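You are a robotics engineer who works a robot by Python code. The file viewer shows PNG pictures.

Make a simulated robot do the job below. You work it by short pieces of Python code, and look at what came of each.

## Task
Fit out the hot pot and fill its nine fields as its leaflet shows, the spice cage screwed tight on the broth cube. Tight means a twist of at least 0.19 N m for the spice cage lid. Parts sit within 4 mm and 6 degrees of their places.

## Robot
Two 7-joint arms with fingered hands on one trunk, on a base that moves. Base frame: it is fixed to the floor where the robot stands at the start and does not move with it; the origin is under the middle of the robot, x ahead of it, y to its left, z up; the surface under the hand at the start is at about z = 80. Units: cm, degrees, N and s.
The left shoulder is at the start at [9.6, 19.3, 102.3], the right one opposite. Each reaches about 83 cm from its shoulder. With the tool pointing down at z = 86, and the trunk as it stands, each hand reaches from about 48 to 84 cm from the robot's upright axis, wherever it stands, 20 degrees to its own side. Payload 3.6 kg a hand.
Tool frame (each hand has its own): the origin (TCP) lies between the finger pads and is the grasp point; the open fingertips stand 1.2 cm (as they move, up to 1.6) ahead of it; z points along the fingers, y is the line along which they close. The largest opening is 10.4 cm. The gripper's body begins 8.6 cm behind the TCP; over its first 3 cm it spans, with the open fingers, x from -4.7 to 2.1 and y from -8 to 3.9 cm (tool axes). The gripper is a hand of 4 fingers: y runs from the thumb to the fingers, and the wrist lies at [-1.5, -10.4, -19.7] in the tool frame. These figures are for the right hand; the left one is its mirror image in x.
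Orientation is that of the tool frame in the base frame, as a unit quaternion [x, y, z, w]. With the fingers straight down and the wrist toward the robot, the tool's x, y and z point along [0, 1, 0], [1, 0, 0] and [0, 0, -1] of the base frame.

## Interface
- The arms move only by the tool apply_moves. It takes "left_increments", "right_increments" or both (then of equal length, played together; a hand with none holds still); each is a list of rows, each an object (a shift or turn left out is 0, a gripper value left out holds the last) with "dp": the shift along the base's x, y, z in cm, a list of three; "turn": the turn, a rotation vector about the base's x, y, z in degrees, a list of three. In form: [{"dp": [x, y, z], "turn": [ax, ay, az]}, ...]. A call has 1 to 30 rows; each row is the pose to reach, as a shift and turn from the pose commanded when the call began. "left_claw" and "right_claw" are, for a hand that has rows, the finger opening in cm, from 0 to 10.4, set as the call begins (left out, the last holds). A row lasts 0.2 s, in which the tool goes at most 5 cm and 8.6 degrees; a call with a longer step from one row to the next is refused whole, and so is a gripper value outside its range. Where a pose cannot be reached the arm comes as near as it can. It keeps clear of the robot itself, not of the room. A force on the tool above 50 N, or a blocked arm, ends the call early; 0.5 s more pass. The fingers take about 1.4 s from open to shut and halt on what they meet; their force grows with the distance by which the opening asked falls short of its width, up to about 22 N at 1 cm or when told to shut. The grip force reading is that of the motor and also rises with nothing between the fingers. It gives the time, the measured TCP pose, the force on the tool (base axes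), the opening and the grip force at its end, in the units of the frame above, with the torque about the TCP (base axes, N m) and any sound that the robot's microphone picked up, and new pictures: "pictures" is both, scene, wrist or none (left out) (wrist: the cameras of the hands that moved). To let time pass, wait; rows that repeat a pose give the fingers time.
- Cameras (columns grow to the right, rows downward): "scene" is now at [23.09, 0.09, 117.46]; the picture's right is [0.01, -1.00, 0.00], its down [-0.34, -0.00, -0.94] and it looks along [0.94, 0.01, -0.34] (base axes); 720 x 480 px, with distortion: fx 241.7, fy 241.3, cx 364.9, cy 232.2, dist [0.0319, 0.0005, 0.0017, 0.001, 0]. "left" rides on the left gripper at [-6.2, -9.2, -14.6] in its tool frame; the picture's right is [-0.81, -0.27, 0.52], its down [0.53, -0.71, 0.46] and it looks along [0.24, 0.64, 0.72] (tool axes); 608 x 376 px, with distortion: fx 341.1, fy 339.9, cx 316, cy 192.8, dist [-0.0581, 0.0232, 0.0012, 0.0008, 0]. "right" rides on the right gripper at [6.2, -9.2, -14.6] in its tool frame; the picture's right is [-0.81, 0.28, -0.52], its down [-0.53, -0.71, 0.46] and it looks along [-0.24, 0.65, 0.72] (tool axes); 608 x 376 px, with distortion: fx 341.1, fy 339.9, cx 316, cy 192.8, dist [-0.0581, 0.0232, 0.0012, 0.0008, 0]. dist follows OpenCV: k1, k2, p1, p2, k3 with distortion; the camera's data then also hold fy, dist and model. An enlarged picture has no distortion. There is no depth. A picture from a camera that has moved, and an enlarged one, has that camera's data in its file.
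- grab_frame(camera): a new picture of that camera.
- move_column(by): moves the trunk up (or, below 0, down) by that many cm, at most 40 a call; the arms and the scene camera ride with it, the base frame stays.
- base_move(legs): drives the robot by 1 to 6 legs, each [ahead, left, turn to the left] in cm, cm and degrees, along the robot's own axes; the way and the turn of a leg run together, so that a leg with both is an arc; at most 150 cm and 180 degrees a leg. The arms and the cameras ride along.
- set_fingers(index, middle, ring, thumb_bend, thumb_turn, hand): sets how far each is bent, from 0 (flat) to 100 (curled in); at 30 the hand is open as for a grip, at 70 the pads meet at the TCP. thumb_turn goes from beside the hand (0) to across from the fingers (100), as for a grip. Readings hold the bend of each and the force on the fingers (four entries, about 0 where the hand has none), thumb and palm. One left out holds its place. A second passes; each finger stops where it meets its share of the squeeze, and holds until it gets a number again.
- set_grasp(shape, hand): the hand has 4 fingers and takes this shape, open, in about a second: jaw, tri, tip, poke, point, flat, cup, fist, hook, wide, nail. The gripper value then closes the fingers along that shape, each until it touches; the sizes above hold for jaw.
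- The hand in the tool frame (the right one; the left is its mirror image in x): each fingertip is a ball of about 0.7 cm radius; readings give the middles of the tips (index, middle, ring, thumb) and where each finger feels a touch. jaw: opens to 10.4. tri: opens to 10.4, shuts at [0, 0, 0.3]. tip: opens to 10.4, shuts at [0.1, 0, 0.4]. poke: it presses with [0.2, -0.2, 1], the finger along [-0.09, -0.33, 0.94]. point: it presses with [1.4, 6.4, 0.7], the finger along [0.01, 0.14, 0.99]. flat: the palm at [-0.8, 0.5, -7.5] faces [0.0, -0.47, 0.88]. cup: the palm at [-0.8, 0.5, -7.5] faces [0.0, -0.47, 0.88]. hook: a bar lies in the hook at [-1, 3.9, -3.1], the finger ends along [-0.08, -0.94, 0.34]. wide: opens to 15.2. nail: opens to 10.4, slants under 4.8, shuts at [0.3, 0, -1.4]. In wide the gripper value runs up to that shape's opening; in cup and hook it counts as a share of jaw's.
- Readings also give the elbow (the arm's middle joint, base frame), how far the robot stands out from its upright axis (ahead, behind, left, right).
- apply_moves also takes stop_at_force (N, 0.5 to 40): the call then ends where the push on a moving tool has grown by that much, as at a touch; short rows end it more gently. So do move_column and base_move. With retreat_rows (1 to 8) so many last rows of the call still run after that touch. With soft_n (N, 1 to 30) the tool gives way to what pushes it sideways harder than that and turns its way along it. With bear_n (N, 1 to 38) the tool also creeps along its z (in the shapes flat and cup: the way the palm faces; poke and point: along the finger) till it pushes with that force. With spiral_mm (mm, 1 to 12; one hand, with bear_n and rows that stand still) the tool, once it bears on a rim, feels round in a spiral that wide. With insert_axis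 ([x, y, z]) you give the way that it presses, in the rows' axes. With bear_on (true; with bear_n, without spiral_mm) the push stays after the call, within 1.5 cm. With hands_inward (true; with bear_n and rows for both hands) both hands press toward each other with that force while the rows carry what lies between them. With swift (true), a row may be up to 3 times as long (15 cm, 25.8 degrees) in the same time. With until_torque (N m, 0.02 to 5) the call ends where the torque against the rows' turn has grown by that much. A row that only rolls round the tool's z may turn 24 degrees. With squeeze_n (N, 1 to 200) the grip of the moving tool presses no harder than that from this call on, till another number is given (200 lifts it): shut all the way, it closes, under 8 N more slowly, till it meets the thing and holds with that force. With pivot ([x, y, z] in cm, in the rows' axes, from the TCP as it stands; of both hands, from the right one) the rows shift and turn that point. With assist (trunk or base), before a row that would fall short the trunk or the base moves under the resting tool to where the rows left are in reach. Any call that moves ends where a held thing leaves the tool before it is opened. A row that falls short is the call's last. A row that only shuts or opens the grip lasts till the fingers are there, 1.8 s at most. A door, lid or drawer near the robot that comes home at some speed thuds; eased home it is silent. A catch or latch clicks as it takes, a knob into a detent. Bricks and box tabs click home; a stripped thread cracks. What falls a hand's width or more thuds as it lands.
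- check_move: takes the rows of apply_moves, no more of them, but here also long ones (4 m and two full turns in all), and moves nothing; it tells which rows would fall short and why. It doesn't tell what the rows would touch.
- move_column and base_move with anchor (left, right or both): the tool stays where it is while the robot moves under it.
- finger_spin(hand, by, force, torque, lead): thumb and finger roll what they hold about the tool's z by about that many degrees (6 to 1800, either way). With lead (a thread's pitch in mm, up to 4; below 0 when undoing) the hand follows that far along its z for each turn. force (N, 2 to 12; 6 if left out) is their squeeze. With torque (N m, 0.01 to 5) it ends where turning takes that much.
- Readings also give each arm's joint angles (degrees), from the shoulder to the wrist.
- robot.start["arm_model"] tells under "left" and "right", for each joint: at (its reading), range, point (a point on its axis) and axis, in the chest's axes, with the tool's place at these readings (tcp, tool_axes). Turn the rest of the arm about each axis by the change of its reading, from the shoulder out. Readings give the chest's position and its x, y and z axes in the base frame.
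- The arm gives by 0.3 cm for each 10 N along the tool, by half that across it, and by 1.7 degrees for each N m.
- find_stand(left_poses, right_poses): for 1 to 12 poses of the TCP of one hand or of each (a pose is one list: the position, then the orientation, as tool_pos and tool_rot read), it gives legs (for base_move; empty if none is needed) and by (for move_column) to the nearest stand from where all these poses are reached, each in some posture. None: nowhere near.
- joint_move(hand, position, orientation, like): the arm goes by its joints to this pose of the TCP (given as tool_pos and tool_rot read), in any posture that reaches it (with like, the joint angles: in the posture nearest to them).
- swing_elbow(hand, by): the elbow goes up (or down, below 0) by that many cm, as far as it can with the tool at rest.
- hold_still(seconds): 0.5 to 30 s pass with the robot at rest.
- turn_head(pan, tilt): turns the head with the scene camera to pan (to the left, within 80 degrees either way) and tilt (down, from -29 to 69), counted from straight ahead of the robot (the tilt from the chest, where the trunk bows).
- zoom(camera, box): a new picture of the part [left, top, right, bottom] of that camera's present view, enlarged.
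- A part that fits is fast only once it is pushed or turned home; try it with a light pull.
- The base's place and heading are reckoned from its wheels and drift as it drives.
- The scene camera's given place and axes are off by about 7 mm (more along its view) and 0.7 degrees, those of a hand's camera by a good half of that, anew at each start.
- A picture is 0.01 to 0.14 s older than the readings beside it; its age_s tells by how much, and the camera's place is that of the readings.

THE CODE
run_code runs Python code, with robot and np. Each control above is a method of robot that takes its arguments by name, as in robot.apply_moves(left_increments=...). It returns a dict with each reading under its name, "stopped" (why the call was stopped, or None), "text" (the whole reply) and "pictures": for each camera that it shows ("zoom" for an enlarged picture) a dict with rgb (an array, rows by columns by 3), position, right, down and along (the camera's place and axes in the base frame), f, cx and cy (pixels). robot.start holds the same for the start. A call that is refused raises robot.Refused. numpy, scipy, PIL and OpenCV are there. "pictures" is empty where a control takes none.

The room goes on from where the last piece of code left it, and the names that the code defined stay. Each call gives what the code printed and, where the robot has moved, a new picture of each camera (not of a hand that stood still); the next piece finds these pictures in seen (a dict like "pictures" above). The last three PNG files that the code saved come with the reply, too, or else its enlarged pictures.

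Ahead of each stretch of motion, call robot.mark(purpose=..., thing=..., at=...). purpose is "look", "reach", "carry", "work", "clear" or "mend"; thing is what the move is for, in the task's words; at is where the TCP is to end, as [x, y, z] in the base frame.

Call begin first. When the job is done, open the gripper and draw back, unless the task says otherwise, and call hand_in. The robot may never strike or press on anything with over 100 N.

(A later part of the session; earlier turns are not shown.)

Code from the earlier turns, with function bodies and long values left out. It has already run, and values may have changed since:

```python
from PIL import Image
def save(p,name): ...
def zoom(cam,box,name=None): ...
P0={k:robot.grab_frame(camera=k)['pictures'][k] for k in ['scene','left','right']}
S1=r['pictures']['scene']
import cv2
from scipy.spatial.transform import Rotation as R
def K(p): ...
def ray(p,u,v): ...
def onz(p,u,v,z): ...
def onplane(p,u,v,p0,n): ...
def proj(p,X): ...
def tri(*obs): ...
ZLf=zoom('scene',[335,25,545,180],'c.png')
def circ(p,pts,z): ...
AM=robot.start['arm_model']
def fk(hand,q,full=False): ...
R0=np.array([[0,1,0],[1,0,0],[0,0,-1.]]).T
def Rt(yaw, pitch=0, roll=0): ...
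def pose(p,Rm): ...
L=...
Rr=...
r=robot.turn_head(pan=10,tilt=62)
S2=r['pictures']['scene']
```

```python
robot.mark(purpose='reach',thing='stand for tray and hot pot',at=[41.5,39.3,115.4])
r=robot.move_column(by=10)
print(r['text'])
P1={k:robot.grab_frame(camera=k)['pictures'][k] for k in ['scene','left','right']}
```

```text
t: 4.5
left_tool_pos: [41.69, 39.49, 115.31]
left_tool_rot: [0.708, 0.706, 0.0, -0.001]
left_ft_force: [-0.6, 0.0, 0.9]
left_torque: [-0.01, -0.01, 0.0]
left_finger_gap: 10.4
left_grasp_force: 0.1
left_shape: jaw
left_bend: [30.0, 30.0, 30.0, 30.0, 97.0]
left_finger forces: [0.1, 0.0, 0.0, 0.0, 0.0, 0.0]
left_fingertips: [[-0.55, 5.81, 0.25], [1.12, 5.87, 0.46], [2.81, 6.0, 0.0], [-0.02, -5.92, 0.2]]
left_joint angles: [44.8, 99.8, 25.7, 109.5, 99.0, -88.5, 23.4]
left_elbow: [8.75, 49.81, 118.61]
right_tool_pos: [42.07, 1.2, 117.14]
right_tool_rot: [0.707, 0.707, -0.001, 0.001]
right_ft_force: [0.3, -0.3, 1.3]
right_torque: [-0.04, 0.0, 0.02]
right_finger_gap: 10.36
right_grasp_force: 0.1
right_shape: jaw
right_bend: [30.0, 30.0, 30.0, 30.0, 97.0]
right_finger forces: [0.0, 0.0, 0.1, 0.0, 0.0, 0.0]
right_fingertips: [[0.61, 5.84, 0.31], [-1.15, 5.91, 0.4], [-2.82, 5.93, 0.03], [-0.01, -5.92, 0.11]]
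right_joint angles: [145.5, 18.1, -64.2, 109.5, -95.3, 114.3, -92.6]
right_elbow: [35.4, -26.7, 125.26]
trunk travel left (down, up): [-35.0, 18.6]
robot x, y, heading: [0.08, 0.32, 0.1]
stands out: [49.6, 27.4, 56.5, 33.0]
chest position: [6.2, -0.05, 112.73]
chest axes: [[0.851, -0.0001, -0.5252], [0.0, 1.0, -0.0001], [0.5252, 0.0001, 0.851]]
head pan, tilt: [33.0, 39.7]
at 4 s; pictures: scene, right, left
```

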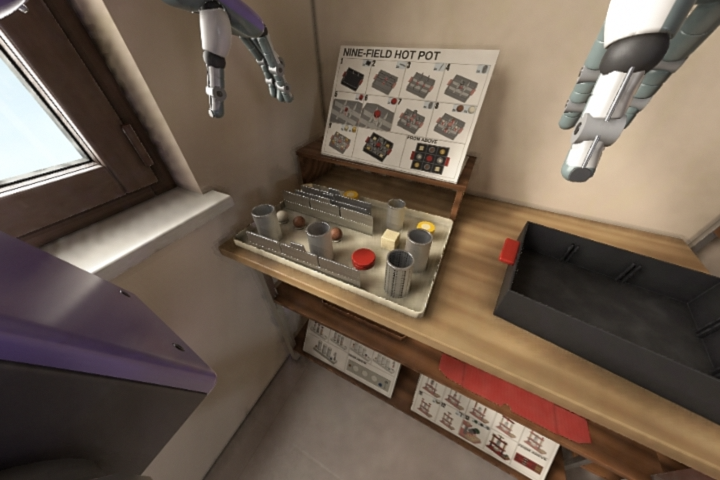

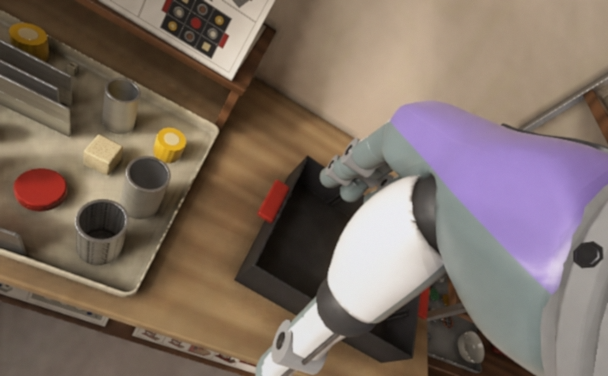

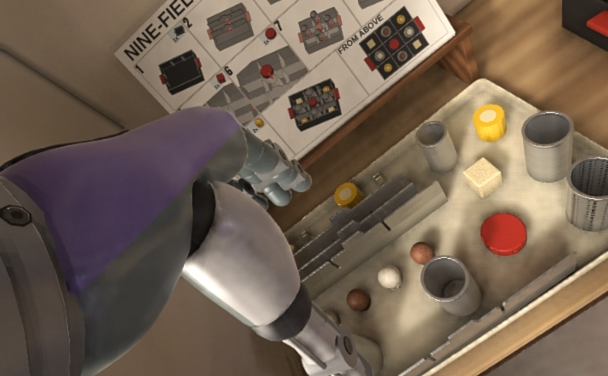

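```python
from scipy.optimize import least_squares
last=r
def chest(rd=None):
    rd=rd or last
    return np.array(rd['chest position']),np.array(rd['chest axes']).T
def ik(hand,p,Rm,q0,shift=(0,0,0),ch=None,wreg=0.002):
    c,A=ch or chest(); c=c+np.array(shift)
    pl=A.T@(np.array(p)-c);Rl=A.T@Rm
    rg=np.array(AM[hand]['range'])
    def f(q):
        P,Q=fk(hand,q)
        return np.r_[P-pl,R.from_matrix(Q@Rl.T).as_rotvec()*30,(q-q0)*wreg]
    s=least_squares(f,np.clip(q0,rg[:,0]+1.1,rg[:,1]-1.1),bounds=(rg[:,0]+1,rg[:,1]-1))
    P,Q,pts=fk(hand,s.x,True)
    return s.x,np.linalg.norm(s.fun[:6]),pts@A.T+c
qL=np.array(last['left_joint angles']);qR=np.array(last['right_joint angles'])
for dx in (12,16,20):
    print('dx',dx)
    for hand,Ps,q0 in (('left',L,qL),('right',Rr,qR)):
        for P_ in Ps:
            q,e,pts=ik(hand,P_[:3],R.from_quat(P_[3:]).as_matrix(),q0,(dx,0,0))
            print(hand,np.array(P_[:3]),np.round(q),round(e,2),'elbow',np.round(pts[3]))
print(robot.find_stand(left_poses=L,right_poses=Rr)['text'])
```

```text
dx 12
left [44. 42. 87.] [ -1.  39.  56. 135.  64. -87.  -0.] 0.0 elbow [ 9. 41. 92.]
left [68. 45. 87.] [ 59.  62. -12.  89.  61. -70.   5.] 0.0 elbow [ 30.  46. 100.]
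left [72. 58. 82.] [ 75.  53. -18.  56.  42. -62.  15.] 0.0 elbow [35. 44. 99.]
left [ 72. -18.  87.] [-65. 146.  87. 112.  42. -61.  88.] 19.74 elbow [ 47.  34. 108.]
left [ 72. -18.  97.] [-55. 146.  90. 113.  54. -64.  85.] 19.55 elbow [ 47.  34. 113.]
left [ 68. -23.  97.] [-57. 146.  90. 106. 102. -38. -21.] 19.35 elbow [ 47.  34. 113.]
left [ 68. -23.  87.] [-65. 146.  87. 105.  94. -33. -22.] 19.66 elbow [ 47.  34. 108.]
left [ 68. -28.  93.] [-63. 146.  90. 114.  55. -41.  48.] 22.98 elbow [ 47.  34. 109.]
left [50. 58. 88.] [  7.  55.  50. 107.  52. -81.  16.] 0.0 elbow [15. 46. 96.]
right [68. 27. 86.] [ 113.  -17.  -89.   51. -116.   54. -151.] 0.0 elbow [ 48.  -7. 107.]
right [68. 18. 82.] [ 110.    1.  -92.   73. -122.   53. -144.] 0.0 elbow [ 50. -17. 105.]
right [ 76. -28.  82.] [ 107.   53.  -86.   86. -123.   52. -136.] 0.0 elbow [ 40. -43. 107.]
right [ 60. -28.  82.] [ 107.   77.  -95.  125. -137.   56. -116.] 0.0 elbow [ 29. -49. 109.]
right [49. 17. 88.] [ 116.    5.  -94.  117. -132.   76. -108.] 0.0 elbow [ 51. -19. 109.]
dx 16
left [44. 42. 87.] [ -4.  32.  63. 139.  67. -90.  -6.] 0.0 elbow [10. 38. 90.]
left [68. 45. 87.] [ 44.  70.  -4.  99.  66. -65.  10.] 0.0 elbow [ 29.  49. 102.]
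left [72. 58. 82.] [ 62.  60. -13.  69.  46. -63.  20.] 0.0 elbow [35. 46. 99.]
left [ 72. -18.  87.] [-65. 146.  87. 116.  42. -64.  91.] 18.85 elbow [ 51.  34. 108.]
left [ 72. -18.  97.] [-54. 146.  90. 117.  55. -67.  88.] 18.69 elbow [ 51.  34. 114.]
left [ 68. -23.  97.] [-56. 146.  90. 110.  99. -38. -16.] 18.03 elbow [ 51.  34. 113.]
left [ 68. -23.  87.] [-65. 146.  86. 109.  90. -33. -17.] 18.33 elbow [ 51.  34. 108.]
left [ 68. -28.  93.] [-63. 146.  90. 118.  54. -43.  52.] 22.13 elbow [ 51.  34. 109.]
left [50. 58. 88.] [  4.  49.  58. 111.  52. -84.  11.] 0.0 elbow [16. 44. 94.]
right [68. 27. 86.] [ 114.  -14.  -92.   65. -120.   57. -139.] 0.0 elbow [ 53.  -9. 108.]
right [68. 18. 82.] [ 110.    3.  -94.   84. -127.   56. -134.] 0.0 elbow [ 55. -18. 105.]
right [ 76. -28.  82.] [ 107.   60.  -88.   97. -127.   53. -130.] 0.0 elbow [ 42. -45. 107.]
right [ 60. -28.  82.] [ 108.   82.  -98.  133. -141.   57. -113.] 0.0 elbow [ 31. -50. 110.]
right [49. 17. 88.] [ 117.    2.  -95.  123. -133.   80. -100.] 0.0 elbow [ 55. -18. 109.]
dx 20
left [44. 42. 87.] [ -5.  24.  71. 141.  71. -94. -13.] 0.0 elbow [12. 35. 89.]
left [68. 45. 87.] [ 21.  73.  17. 107.  67. -63.  12.] 0.0 elbow [ 29.  49. 103.]
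left [72. 58. 82.] [ 47.  67.  -6.  79.  51. -61.  26.] 0.0 elbow [ 34.  48. 100.]
left [ 72. -18.  87.] [-65. 146.  86. 121.  42. -67.  94.] 18.22 elbow [ 55.  34. 108.]
left [ 72. -18.  97.] [-53. 146.  90. 122.  56. -70.  92.] 18.09 elbow [ 55.  34. 114.]
left [ 68. -23.  97.] [-56. 146.  90. 114.  97. -38. -10.] 16.95 elbow [ 55.  34. 113.]
left [ 68. -23.  87.] [-65. 146.  86. 113.  86. -34. -11.] 17.22 elbow [ 55.  34. 108.]
left [ 68. -28.  93.] [-50. 146.  60. 119. 163.  17. -56.] 26.37 elbow [ 55.  35. 114.]
left [50. 58. 88.] [  1.  43.  65. 115.  54. -87.   6.] 0.0 elbow [18. 42. 93.]
right [68. 27. 86.] [ 115.  -12.  -94.   75. -124.   60. -129.] 0.0 elbow [ 58. -10. 108.]
right [68. 18. 82.] [ 110.    5.  -96.   93. -131.   59. -126.] 0.0 elbow [ 59. -19. 105.]
right [ 76. -28.  82.] [ 107.   66.  -90.  107. -130.   54. -125.] 0.0 elbow [ 43. -47. 108.]
right [ 60. -28.  82.] [ 108.   88. -101.  140. -146.   57. -110.] 0.0 elbow [ 31. -50. 110.]
right [49. 17. 88.] [ 118.   -2.  -96.  128. -134.   85.  -93.] 0.0 elbow [ 59. -15. 109.]
legs: [[15.0, 0.0, 0.0]]
by: 0.0
at 4 s; pictures: scene
```

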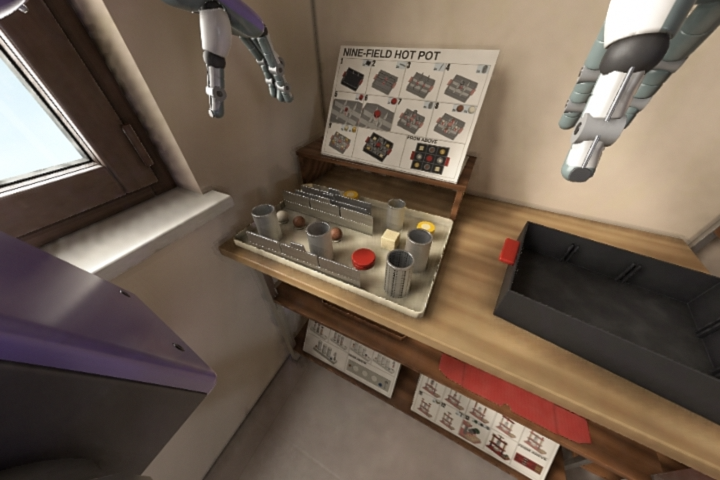

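```python
from scipy.spatial.transform import Slerp
def cur(hand,rd=None):
    rd=rd or last
    return np.array(rd[hand+'_tool_pos'],float),R.from_quat(rd[hand+'_tool_rot']).as_matrix()
def ypr(Rm):
    M=Rm@R0.T
    return np.round(R.from_matrix(M).as_euler('ZYX',degrees=True),2)
def path(hand,wps,v=4.0,w=7.0,blend=4.0,n=None,ease=True,start=None):
    """wps: list of (pos,Rm or None). Returns rows, corners rounded, eased."""
    p0,Q0=start or cur(hand)
    Ps=[p0];Qs=[Q0]
    for p,Q in wps:
        Ps.append(np.array(p,float));Qs.append(Qs[-1] if Q is None else Q)
    seg=[max(np.linalg.norm(Ps[i+1]-Ps[i])/v,np.degrees(R.from_matrix(Qs[i+1]@Qs[i].T).magnitude())/w,1e-3) for i in range(len(wps))]
    T=np.r_[0,np.cumsum(seg)];Ps=np.array(Ps);sl=Slerp(T,R.from_matrix(np.array(Qs)))
    def lin(t): return np.array([np.interp(t,T,Ps[:,k]) for k in range(3)])
    def pos(t):
        for i in range(1,len(T)-1):
            b=min(blend/v,seg[i-1]/2,seg[i]/2)
            if b>0 and abs(t-T[i])<b:
                s=(t-T[i]+b)/(2*b)
                return (1-s)**2*lin(T[i]-b)+2*s*(1-s)*Ps[i]+s*s*lin(T[i]+b)
        return lin(t)
    N=n or min(30,int(np.ceil(T[-1]))+(2 if ease and T[-1]>1.01 else 0))
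    wt=np.ones(N)
    if ease and N>=4: wt[0]=0.5;wt[-1]=0.3;wt[-2]=0.7
    ts=np.cumsum(wt)/wt.sum()*T[-1]
    rows=[]
    for t in ts:
        t=min(t,T[-1])
        rows.append({'dp':[float(x) for x in pos(t)-p0],'turn':[float(x) for x in R.from_matrix(sl(t).as_matrix()@Q0.T).as_rotvec(degrees=True)]})
    return rows
def brief(rd,hands=('left','right')):
    print('t',rd['t'],'stopped:',rd['stopped'])
    for h in hands:
        p,Q=cur(h,rd)
        print(h,p,'ypr',ypr(Q),'F',rd[h+'_ft_force'],'T',rd[h+'_torque'],'gap',rd[h+'_finger_gap'],'grip',rd[h+'_grasp_force'],'ff',rd[h+'_finger forces'],'q',np.round(rd[h+'_joint angles']),'elb',rd[h+'_elbow'])
    known=set(robot.start.keys())
    for l in rd['text'].split('\n'):
        if l.split(':')[0] not in known: print('  >',l)
def do(fn,hands=('left','right'),**kw):
    global last
    rd=fn(**kw); last=rd; brief(rd,hands); return rd
def mv(hand,wps,claw=None,v=4.0,w=7.0,blend=4.0,n=None,ease=True,extra=0,**kw):
    rows=path(hand,wps,v,w,blend,n,ease); rows+= [rows[-1]]*extra
    kw[hand+'_increments']=rows
    if claw is not None: kw[hand+'_claw']=claw
    return do(robot.apply_moves,(hand,),**kw)
def chk(hand,wps,**kw):
    t=robot.check_move(**{hand+'_increments':path(hand,wps,**kw)})['text'];print(t);return t
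chk('right',[([42,-38,110],Rt(0))])
rng=np.random.default_rng(0)
for dx in (10,13):
  for P_ in L[3:8]:
    q,e,pts=ik('left',P_[:3],R.from_quat(P_[3:]).as_matrix(),np.array([100,20,-80,80,120,-60,100.]),(dx,0,0))
    print(dx,np.array(P_[:3]),np.round(q),round(e,2),'elbow',np.round(pts[3]))
```

```text
every row is in reach
right fingertips at the last pose, as now bent (base frame): [[47.7, -37.4, 109.8], [47.8, -39.1, 109.7], [47.8, -40.8, 110.1], [36.0, -38.0, 109.9]]
10 [ 72. -18.  87.] [ 127.  -17. -113.   51.   73.  -62.   79.] 0.0 elbow [ 47.   8. 113.]
10 [ 72. -18.  97.] [ 137.  -16. -107.   51.   80.  -69.   72.] 0.0 elbow [ 46.   8. 119.]
10 [ 68. -23.  97.] [127. -22. -89.  20. 121. -70. -52.] 0.56 elbow [ 46.   5. 114.]
10 [ 68. -23.  87.] [116. -22. -89.  20. 116. -62. -57.] 0.56 elbow [ 46.   5. 109.]
10 [ 68. -28.  93.] [123. -22. -91.  41.  79. -55.  22.] 0.15 elbow [ 46.   5. 112.]
13 [ 72. -18.  87.] [ 129.  -14. -112.   63.   69.  -66.   87.] 0.0 elbow [ 50.   9. 114.]
13 [ 72. -18.  97.] [ 139.  -13. -106.   62.   77.  -72.   80.] 0.0 elbow [ 50.  10. 120.]
13 [ 68. -23.  97.] [123. -14. -79.  41. 105. -68. -38.] 0.01 elbow [ 50.   9. 113.]
13 [ 68. -23.  87.] [113. -14. -83.  41. 102. -60. -43.] 0.01 elbow [ 50.   9. 108.]
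13 [ 68. -28.  93.] [ 129.  -19. -100.   53.   84.  -52.   33.] 0.0 elbow [ 49.   7. 115.]
at 4 s; pictures: scene
```

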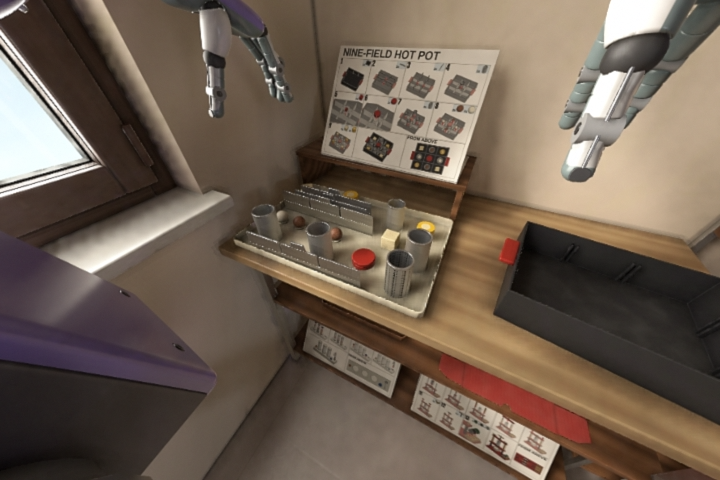

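```python
robot.mark(purpose='clear',thing='right hand to its post beside the hot pot',at=[38,-38,112])
mv('right',[([38,-38,112],Rt(0))])
P2r=robot.grab_frame(camera='right')['pictures']['right']
robot.mark(purpose='look',thing='room between base and table',at=[38,-38,112])
r=do(robot.turn_head,(),pan=0,tilt=62)
S2=r['pictures']['scene'];print(r['head pan, tilt'],S2['position'],S2['along'])
```

```text
t 7.2 stopped: None
right [ 37.89 -37.97 112.06] ypr [ 0.16  0.08 -0.08] F [-1.0, -1.1, -0.7] T [-0.05, 0.03, 0.0] gap 10.34 grip 0.0 ff [0.0, 0.0, 0.0, 0.1, 0.1, 0.0] q [ 139.   94.  -63.  122.  -85.   96. -152.] elb [8.08, -50.73, 113.28]
  > right joints allow a turn about the tool's z of: [30.0, -10.0]
t 8.6 stopped: None
[0.1, 62.0] [ 17.56   0.   120.77] [ 0.47  0.   -0.88]
at 9 s; pictures: scene, right
```

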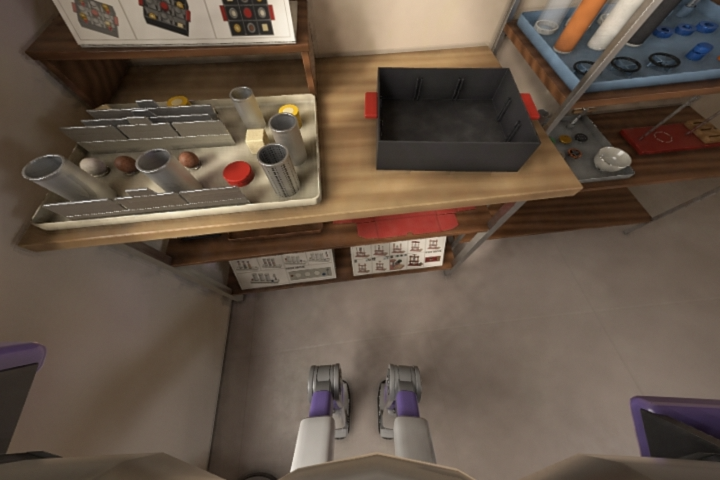

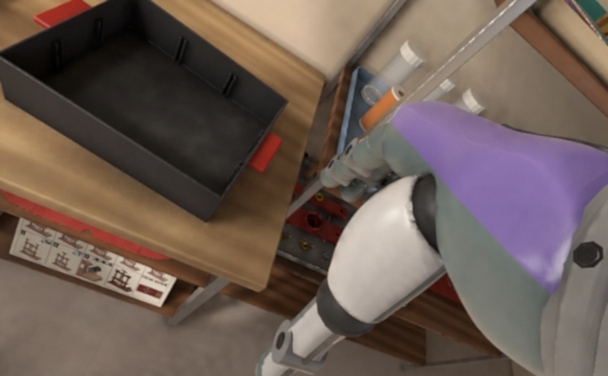

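```python
import pickle,time
def hires(cam,box=None,s=3.0):
    base=robot.grab_frame(camera=cam)['pictures'][cam]
    H,W=base['rgb'].shape[:2]
    box=box or [0,0,W,H]
    tw,th=W/s*0.85,H/s*0.85
    nx=int(np.ceil((box[2]-box[0])/tw));ny=int(np.ceil((box[3]-box[1])/th))
    xs=np.linspace(box[0],box[2],nx+1);ys=np.linspace(box[1],box[3],ny+1)
    f=base['f']*s
    c=np.array([[box[0],box[1]],[box[2],box[1]],[box[0],box[3]],[box[2],box[3]],[(box[0]+box[2])/2,box[1]],[(box[0]+box[2])/2,box[3]],[box[0],(box[1]+box[3])/2],[box[2],(box[1]+box[3])/2]],float)
    n=cv2.undistortPoints(c[:,None],K(base),np.array(base['dist']))[:,0]*f
    lo=np.floor(n.min(0));hi=np.ceil(n.max(0));Wc,Hc=(hi-lo).astype(int)
    acc=np.zeros((Hc,Wc,3));wt=np.zeros((Hc,Wc))
    for i in range(nx):
        for j in range(ny):
            b=[int(max(0,xs[i]-5)),int(max(0,ys[j]-5)),int(min(W,xs[i+1]+5)),int(min(H,ys[j+1]+5))]
            z=robot.zoom(camera=cam,box=b)['pictures']['zoom']
            k=f/z['f'];M=np.array([[k,0,-lo[0]-k*z['cx']],[0,k,-lo[1]-k*z['cy']]])
            h,w=z['rgb'].shape[:2]
            m=np.outer(np.minimum(np.arange(h),np.arange(h)[::-1]),np.minimum(np.arange(w),np.arange(w)[::-1])).astype(np.float32)**2
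            im=cv2.warpAffine(z['rgb'].astype(np.float32),M,(Wc,Hc),flags=cv2.INTER_CUBIC,borderMode=cv2.BORDER_REPLICATE);mm=cv2.warpAffine(m,M,(Wc,Hc))
            acc+=im*mm[...,None];wt+=mm
    out={k:base[k] for k in ('position','right','down','along')}
    out.update(f=f,cx=-lo[0],cy=-lo[1],rgb=np.clip(acc/np.maximum(wt,1e-6)[...,None],0,255).astype(np.uint8),cam=cam)
    return out
V={}
t0=time.time()
V['s2']=hires('scene',[0,0,720,300],3.5);V['r2']=hires('right',None,2.5);V['l2']=hires('left',None,2.5)
print(time.time()-t0,[v['rgb'].shape for v in V.values()])
save(V['s2'],'a.png');save(V['r2'],'b.png');save(V['l2'],'c.png')
```

```text
34.16413354873657 [(1033, 2363, 3), (981, 1581, 3), (981, 1581, 3)]
at 9 s; pictures: b.png, c.png
```

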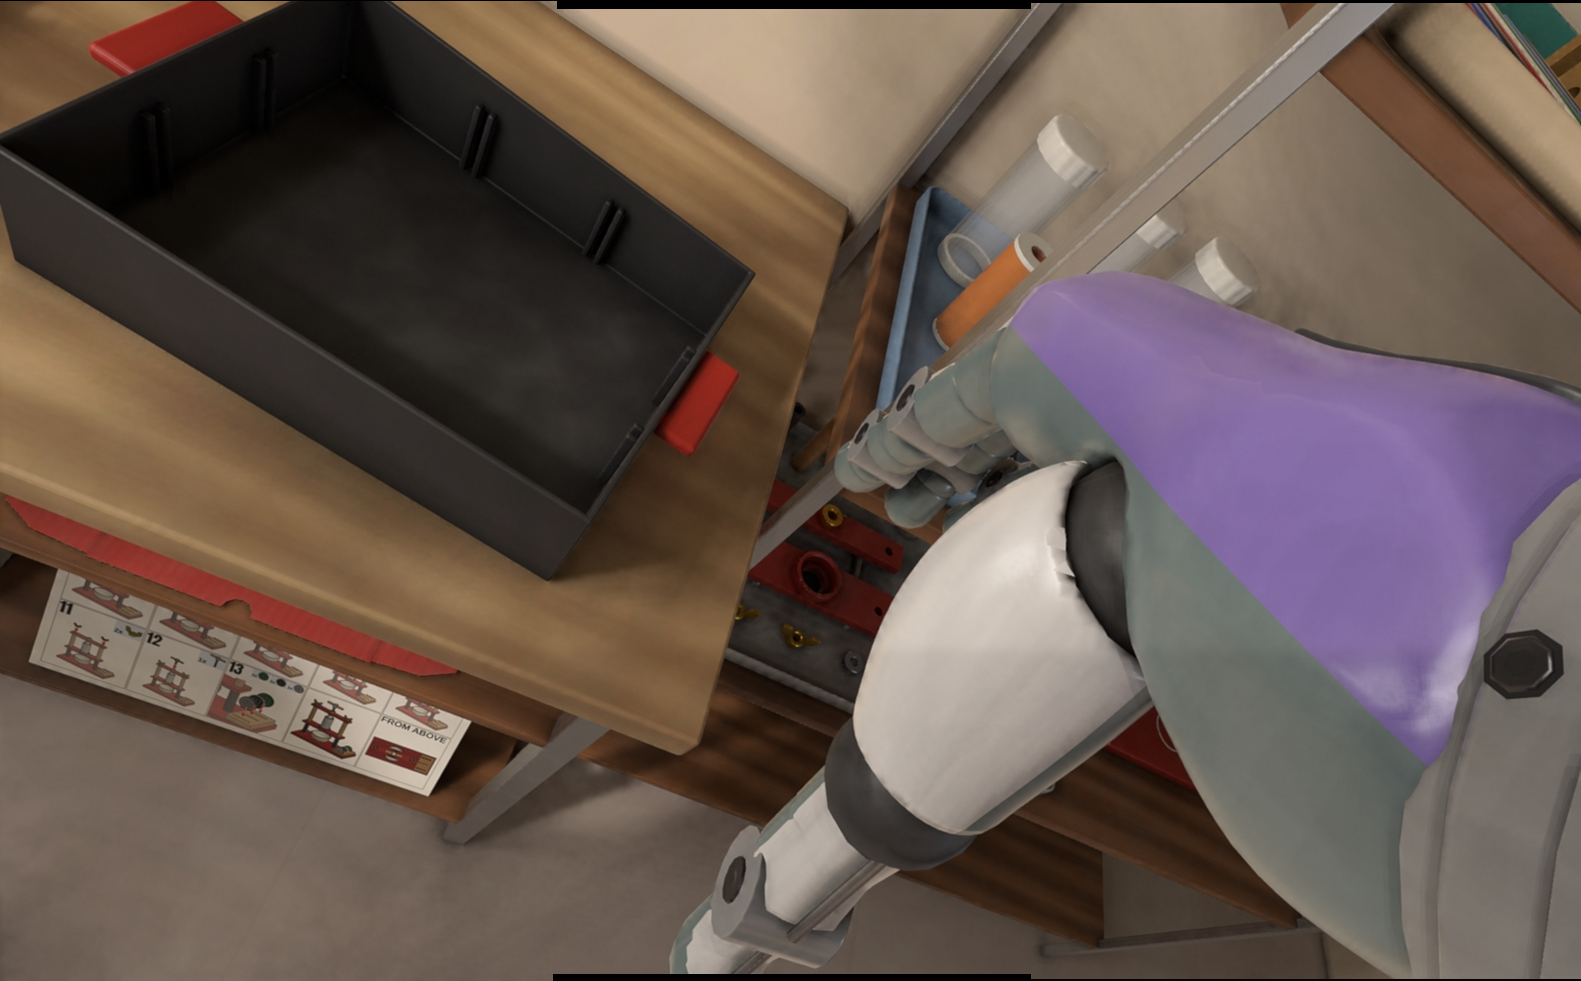

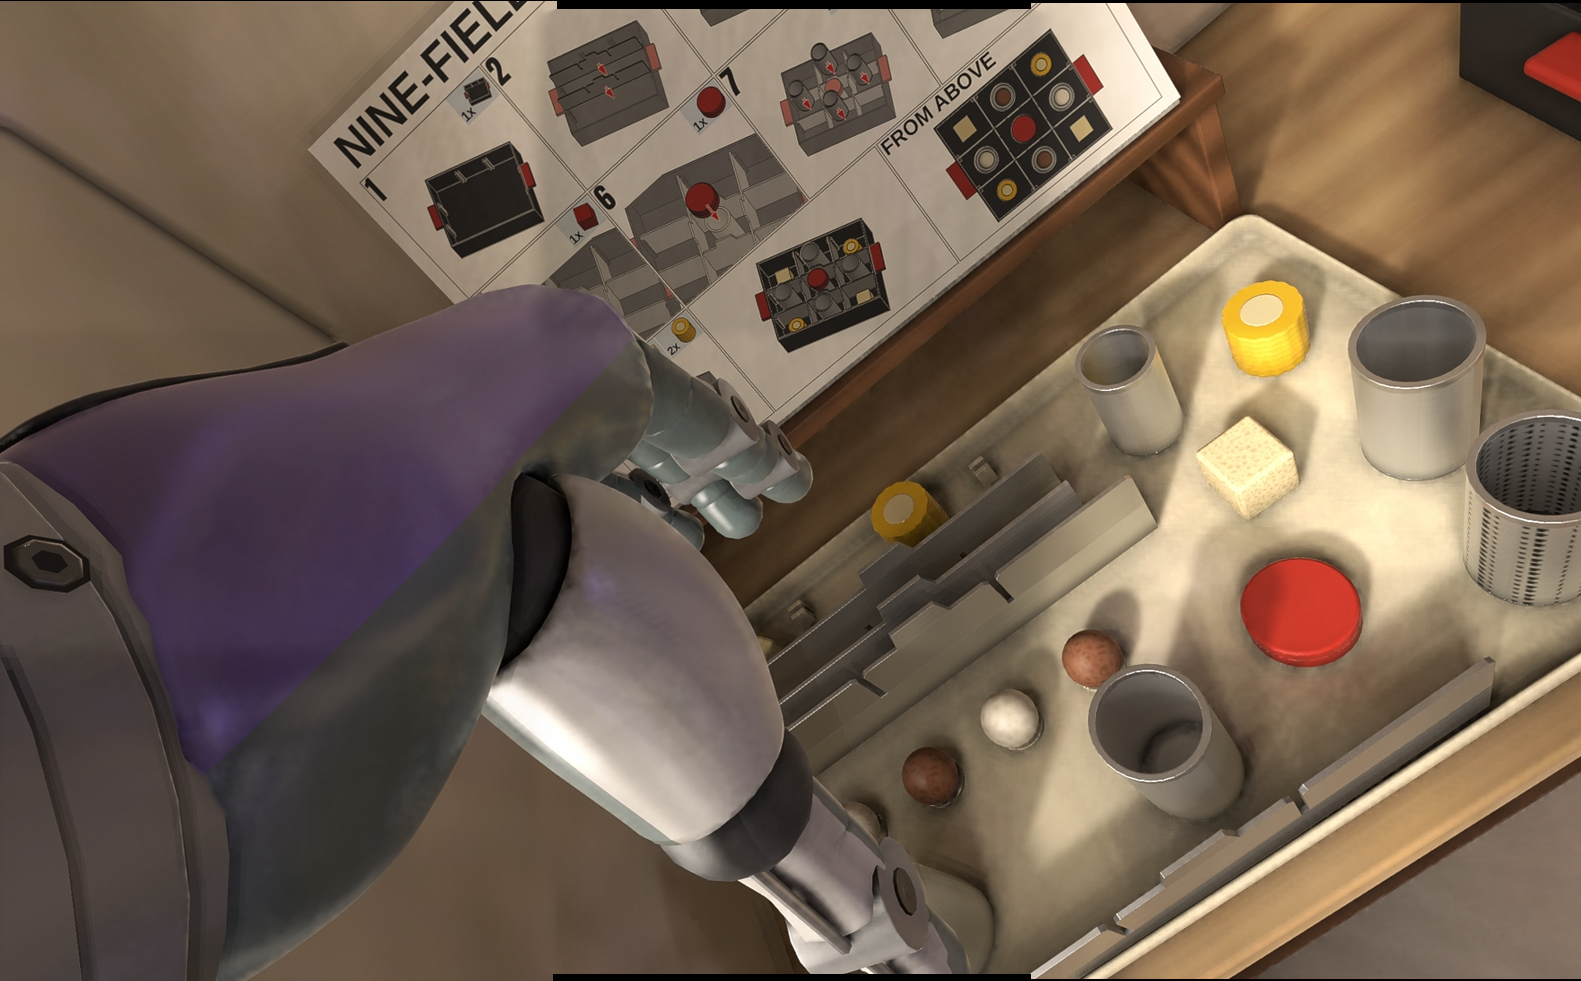

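```python
def crop(p,box,k=1.0,name=None):
    x0,y0,x1,y1=[int(b) for b in box]
    im=p['rgb'][y0:y1,x0:x1]
    if k!=1: im=cv2.resize(im,None,fx=k,fy=k,interpolation=cv2.INTER_CUBIC)
    o=dict(p);o.update(rgb=im,f=p['f']*k,cx=(p['cx']-x0+0.5)*k-0.5,cy=(p['cy']-y0+0.5)*k-0.5)
    if name: save(o,name)
    return o
crop(V['s2'],[0,0,1200,900],1,'a.png');crop(V['s2'],[1100,100,2100,800],1,'b.png');
```

```text
at 9 s; pictures: a.png, b.png
```

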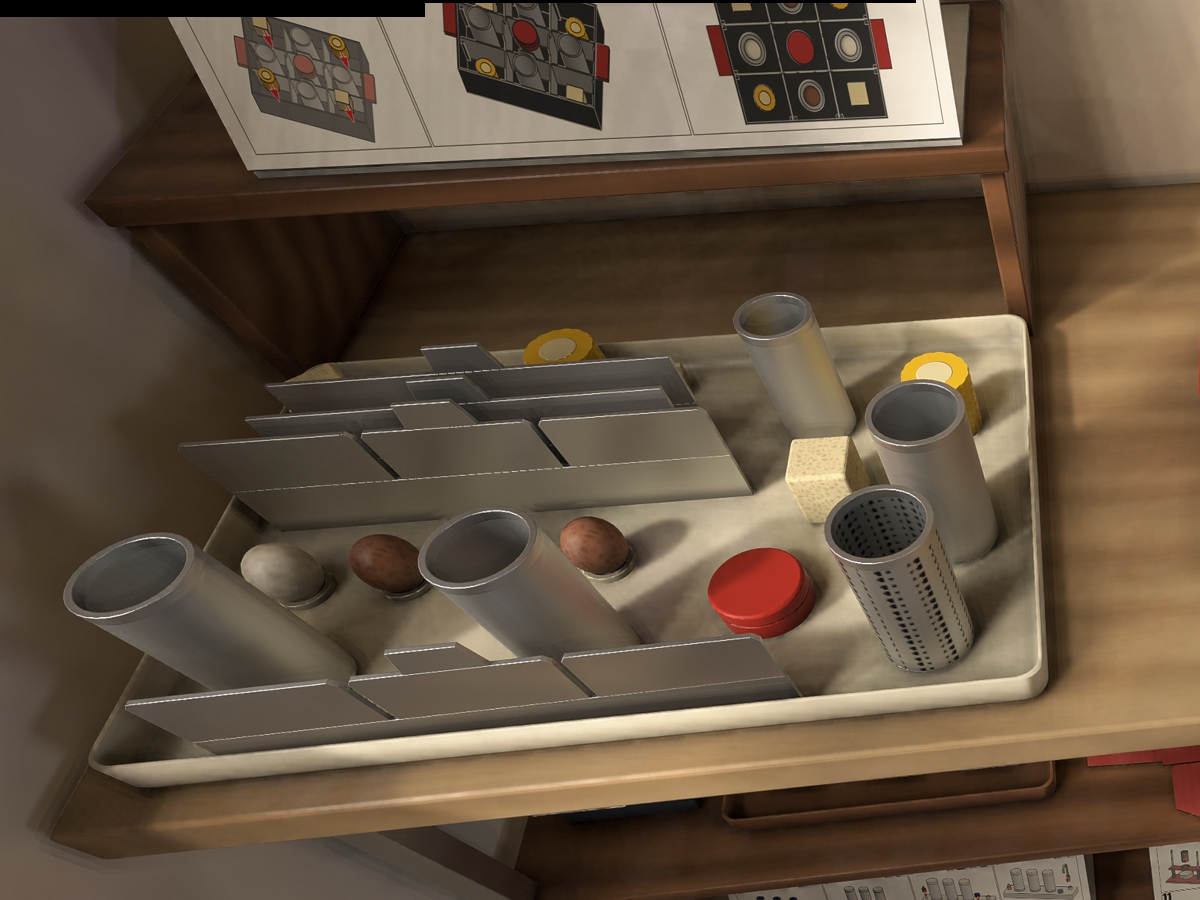

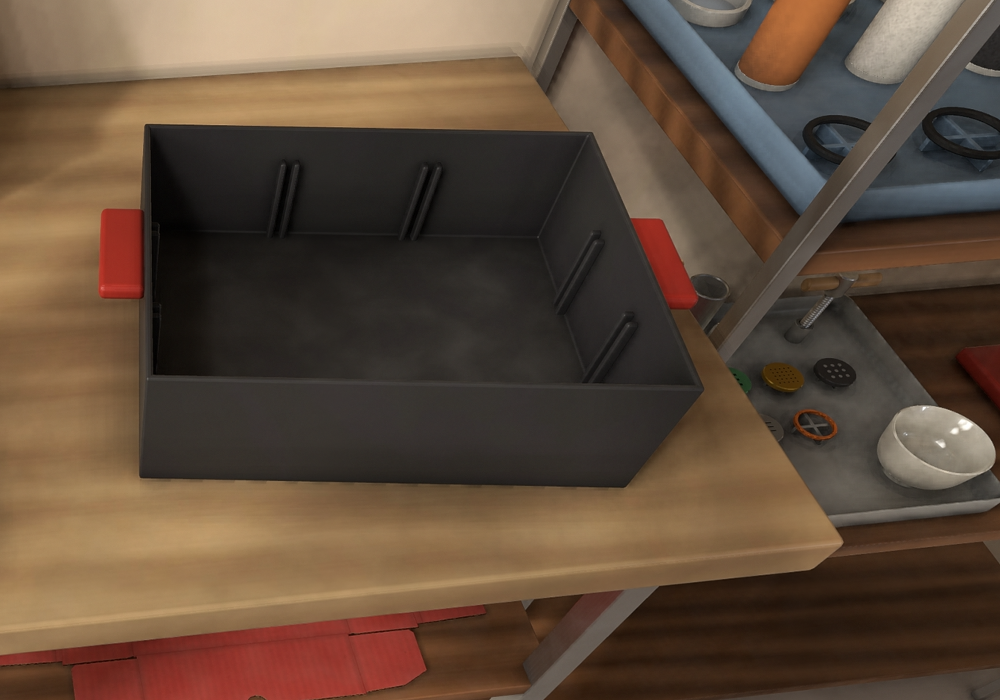

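```python
def vline(*obs):
    A=[];b=[]
    for p,u,v in obs:
        o,w=ray(p,u,v);n=np.array([-w[1],w[0]]);n/=np.linalg.norm(n);A.append(n);b.append(n@o[:2])
    return np.linalg.lstsq(np.array(A),np.array(b),rcond=None)[0]
print('post',vline((V['s2'],1100+790,100+260),(V['r2'],1200,125),(V['r2'],790,525)))
print('shelf front right top',tri((V['s2'],1003,148),(V['l2'],1222,78)))
print('leaflet low right',tri((V['s2'],962,138),(V['l2'],1180,98)))
print('leaflet top left',tri((S1,364,37),(V['l2'],309,150)))
for n,a,b in [('pot NR top',(703,388),(588,518)),('pot NR bot',(626,487),(549,579)),('pot FR top',(592,132),(755,273)),('pot NL top',(147,377),(0,140)),('pot NL bot',(139,477),(16,258)),('table corner',(843,541),(700,735))]:
    print(n,tri((V['s2'],1100+a[0],100+a[1]),(V['r2'],*b)))
```

```text
post [ 69.67 -45.89]
shelf front right top (array([76.98, 12.48, 93.07]), array([0.63, 0.63]))
leaflet low right (array([77.27, 14.96, 93.46]), array([0.64, 0.64]))
leaflet top left (array([ 85.32,  57.18, 119.78]), array([0.54, 0.54]))
pot NR top (array([ 53.67, -32.73,  88.04]), array([0.26, 0.26]))
pot NR bot (array([ 53.74, -32.94,  80.14]), array([0.29, 0.29]))
pot FR top (array([ 78.55, -33.55,  87.81]), array([0.19, 0.19]))
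pot NL top (array([54.54, -2.58, 88.08]), array([0.16, 0.16]))
pot NL bot (array([54.08, -2.48, 80.64]), array([0.26, 0.26]))
table corner (array([ 49.99, -45.33,  79.64]), array([0.23, 0.23]))
at 9 s; pictures: none, as the robot has not moved
```

```python
robot.mark(purpose='reach',thing='stand for tray and hot pot',at=[56.7,36.5,115.3])
r=do(robot.base_move,legs=[[15,-3,0]])
print(r['robot x, y, heading'],r['chest position'],r['chest axes'])
```

```text
t 10.3 stopped: None
left [ 56.53  36.23 115.27] ypr [-0.24  0.    0.  ] F [0.3, -0.2, -0.9] T [0.01, 0.03, 0.03] gap 10.4 grip 0.1 ff [0.0, 0.0, 0.0, 0.0, 0.0, 0.0] q [ 45. 100.  26. 110.  99. -88.  24.] elb [23.86, 46.65, 118.7]
right [ 52.52 -41.12 112.09] ypr [-0.    0.08 -0.08] F [0.1, 0.7, -0.1] T [0.0, 0.0, 0.01] gap 10.34 grip 0.2 ff [0.0, 0.0, 0.0, 0.0, 0.1, 0.0] q [ 139.   94.  -63.  122.  -85.   96. -152.] elb [22.81, -53.74, 113.35]
[14.85, -3.25, -0.3] [21.05, -3.11, 112.92] [[0.8513, -0.0023, -0.5247], [0.0027, 1.0, 0.0001], [0.5247, -0.0015, 0.8513]]
at 10 s; pictures: scene, right, left
```

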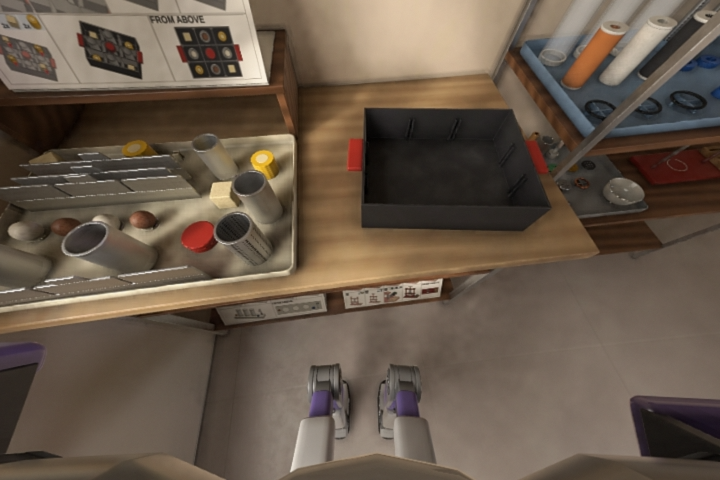

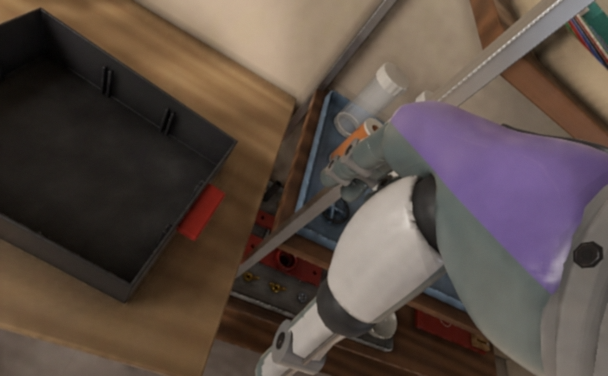

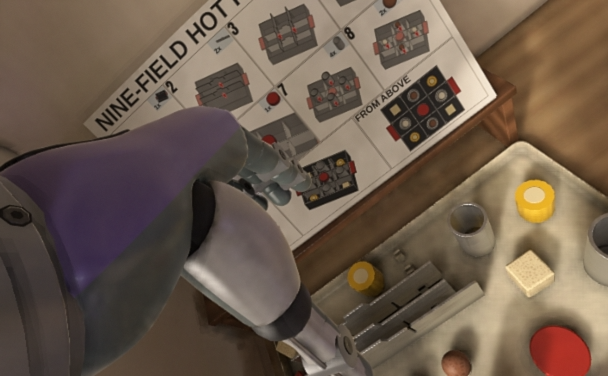

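```python
V['s3']=hires('scene',[0,0,720,320],3.5);V['r3']=hires('right',None,2.5);V['l3']=hires('left',None,2.5)
robot.mark(purpose='look',thing='dividers on the tray',at=[56.5,36.2,115.3])
r=do(robot.turn_head,(),pan=42,tilt=42)
print(r['head pan, tilt'])
V['s4']=hires('scene',[120,0,720,400],3.5)
save(V['l3'],'a.png')
print(V['s4']['rgb'].shape)
crop(V['s4'],[0,400,1400,1400],1,'b.png');
```

```text
t 11.8 stopped: None
[41.9, 42.1]
(1371, 2000, 3)
at 12 s; pictures: scene, a.png, b.png
```

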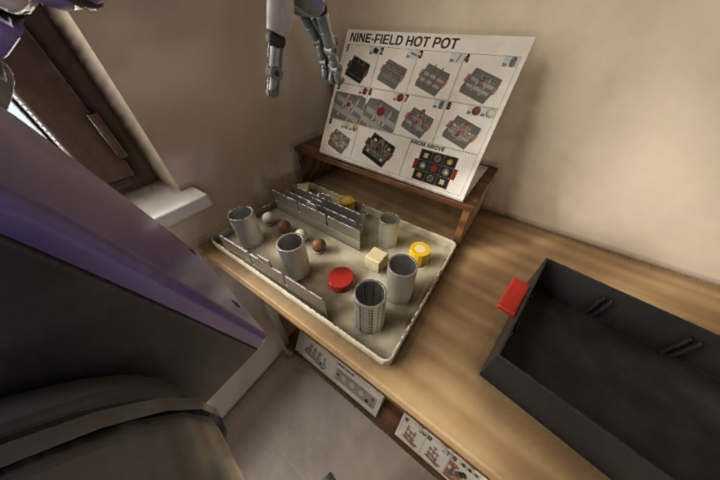

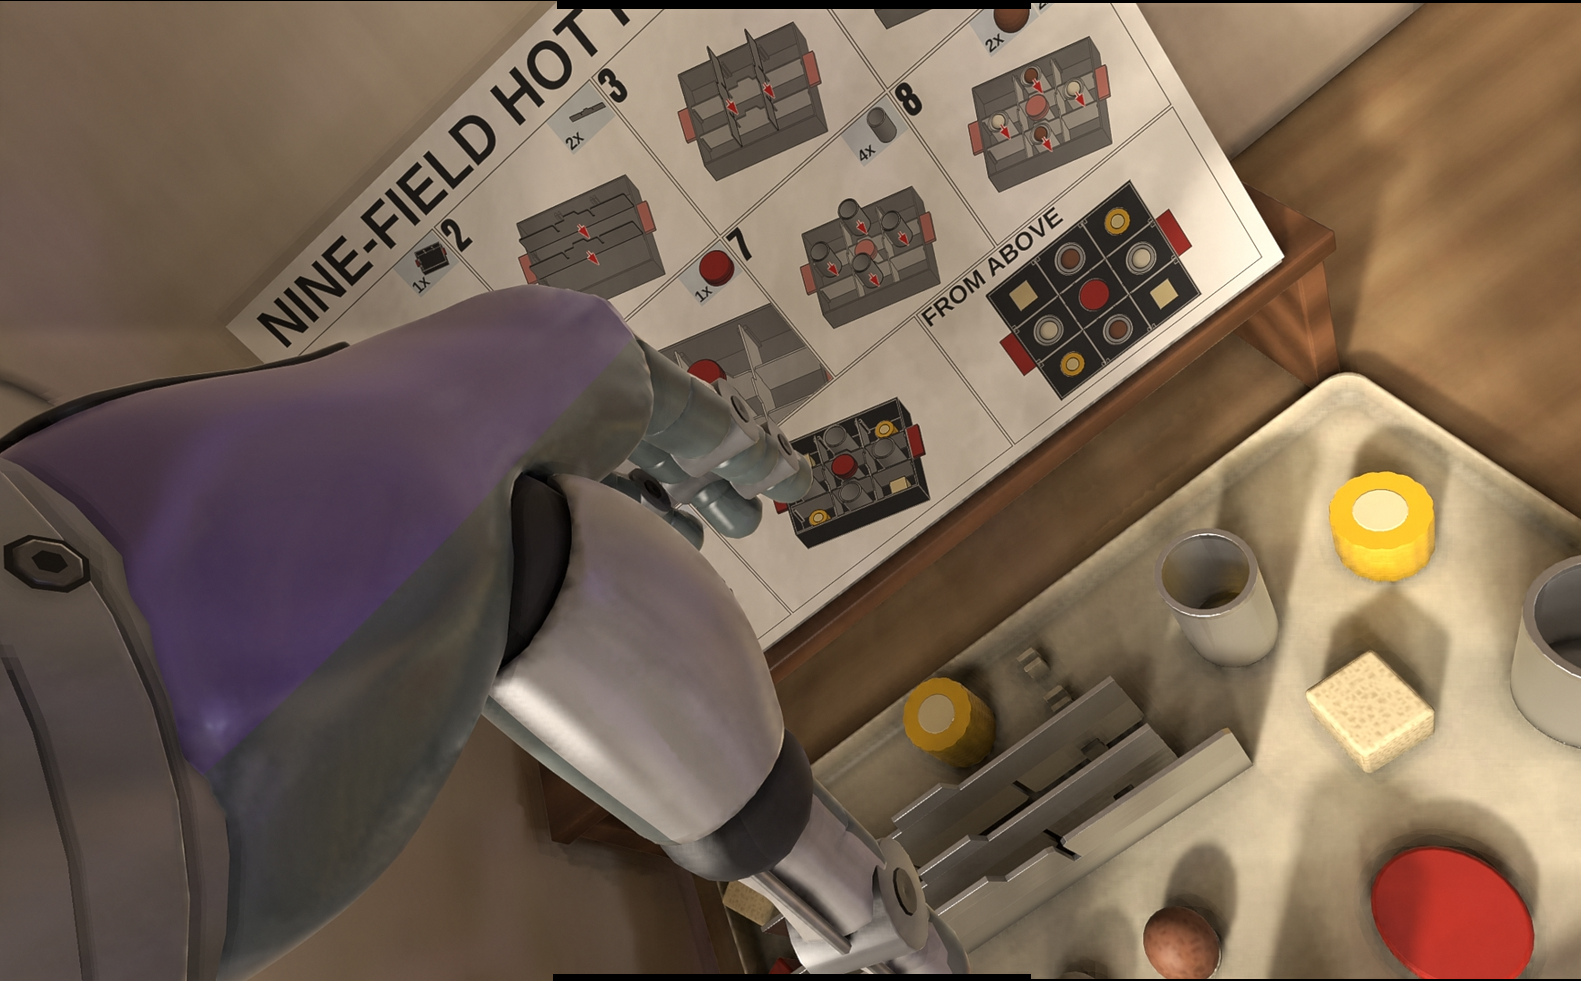

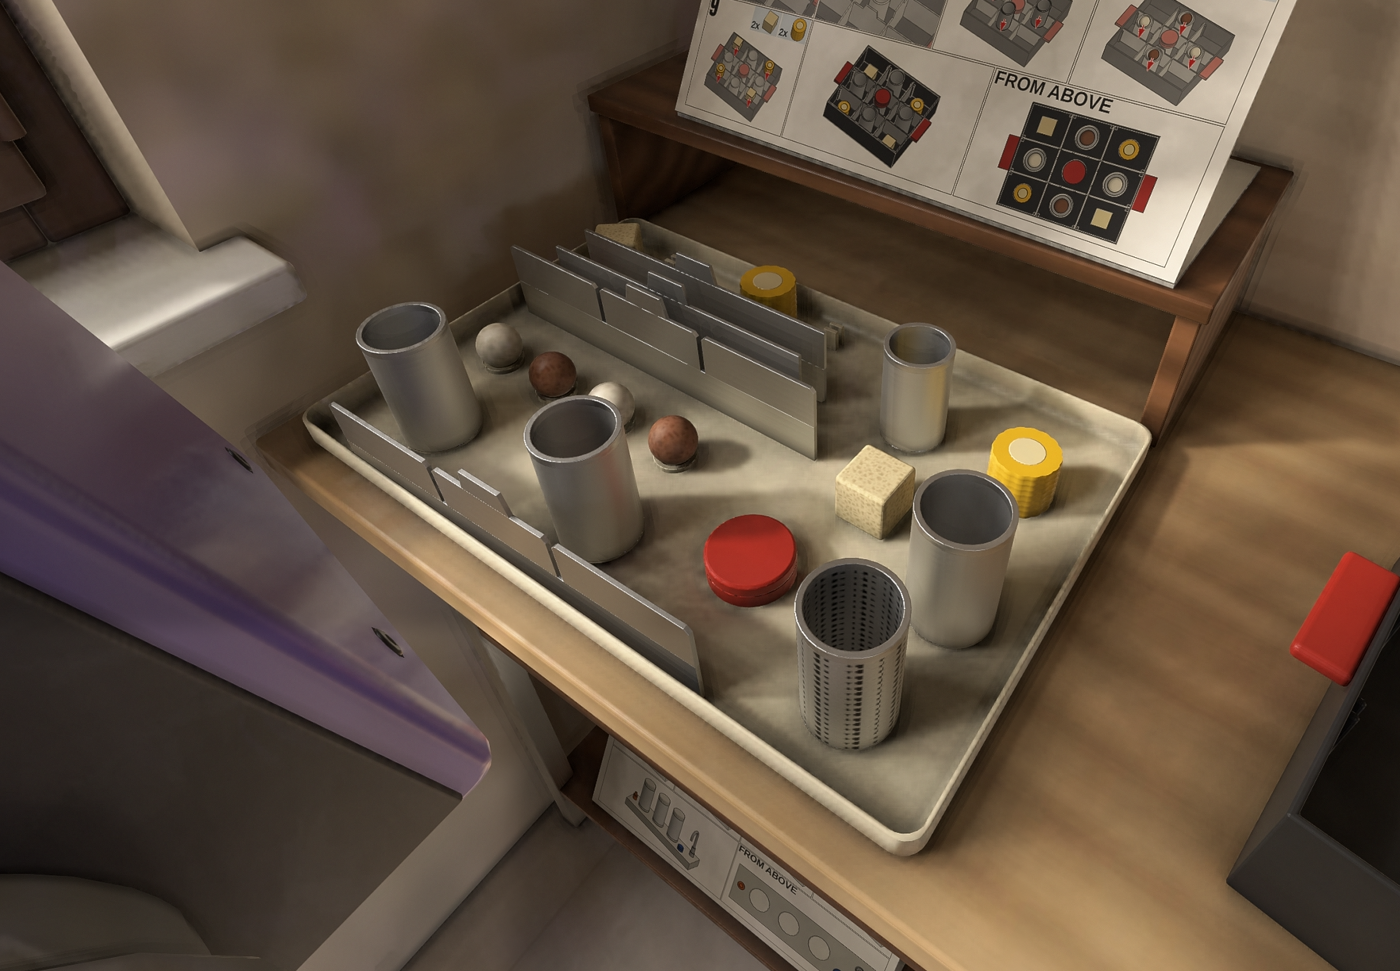

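```python
for k,p,c in [('s0',P0['scene'],'scene'),('l0',P0['left'],'left'),('r0',P0['right'],'right'),('s1',S1,'scene'),('s1z',ZLf,'scene'),('s1b',P1['scene'],'scene'),('l1',P1['left'],'left'),('r1',P1['right'],'right')]:
    V[k]=dict(p);V[k]['cam']=c
for k in V: V[k]['grp']=1 if k in ('s3','r3','l3','s4') else 0; V[k]['key']=k
def warp(p,o,eu,ev,W,H,res):
    g=np.mgrid[0:int(H/res),0:int(W/res)]
    X=np.array(o)+g[1][...,None]*res*np.array(eu)+g[0][...,None]*res*np.array(ev)
    Xf=X.reshape(-1,3)-p['position']
    C=np.stack([Xf@p['right'],Xf@p['down'],Xf@p['along']],1)
    x=C[:,0]/C[:,2];y=C[:,1]/C[:,2]
    if 'dist' in p:
        k1,k2,p1,p2,k3=p['dist'];r2=x*x+y*y;d=1+k1*r2+k2*r2**2
        x,y=x*d+2*p1*x*y+p2*(r2+2*x*x),y*d+p1*(r2+2*y*y)+2*p2*x*y
    u=(x*p['f']+p['cx']).reshape(g[0].shape).astype(np.float32);v=(y*p.get('fy',p['f'])+p['cy']).reshape(g[0].shape).astype(np.float32)
    u[(C[:,2]<=0).reshape(u.shape)]=-10
    return cv2.remap(p['rgb'],u,v,cv2.INTER_CUBIC)
a=tri((V['s4'],1175,400+283),(V['l3'],1283,257))[0];b=tri((V['s4'],677,400+110),(V['s2'],250,170))[0];c=tri((S1,364,37),(V['l3'],227,326),(V['l2'],309,150))[0]
print(a,b,c)
b=onz(V['s4'],677,510,a[2]);print(b)
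eu=(a-b)/np.linalg.norm(a-b);ev=b-c;ev-=eu*(ev@eu);Hl=np.linalg.norm(ev);ev/=Hl
LP=(b-ev*(Hl+1)-eu*1,eu,ev,46,Hl+3)
ims=[cv2.resize(warp(V[k],*LP,0.05),None,fx=.45,fy=.45,interpolation=cv2.INTER_AREA) for k in ['s0','s1z','s1b','s2','s3','s4','l0','l1','l2','l3','r0','r1']]
Image.fromarray(np.vstack([np.hstack(ims[i:i+3]) for i in (0,3,6,9)])).save('a.png')
TP=([95,65,80.2],[0,-1,0],[-1,0,0],115,60)
ims=[cv2.resize(warp(V[k],*TP,0.1),None,fx=.45,fy=.45,interpolation=cv2.INTER_AREA) for k in ['s2','s3','s4','l2','l3','r2','r3','r1','r0']]
Image.fromarray(np.vstack([np.hstack(ims[i:i+3]) for i in (0,3,6)])).save('b.png')
```

```text
[76.2  15.62 94.68] [72.98 55.82 94.62] [ 85.27  57.05 119.73]
[73.24 56.48 94.68]
at 12 s; pictures: a.png, b.png
```

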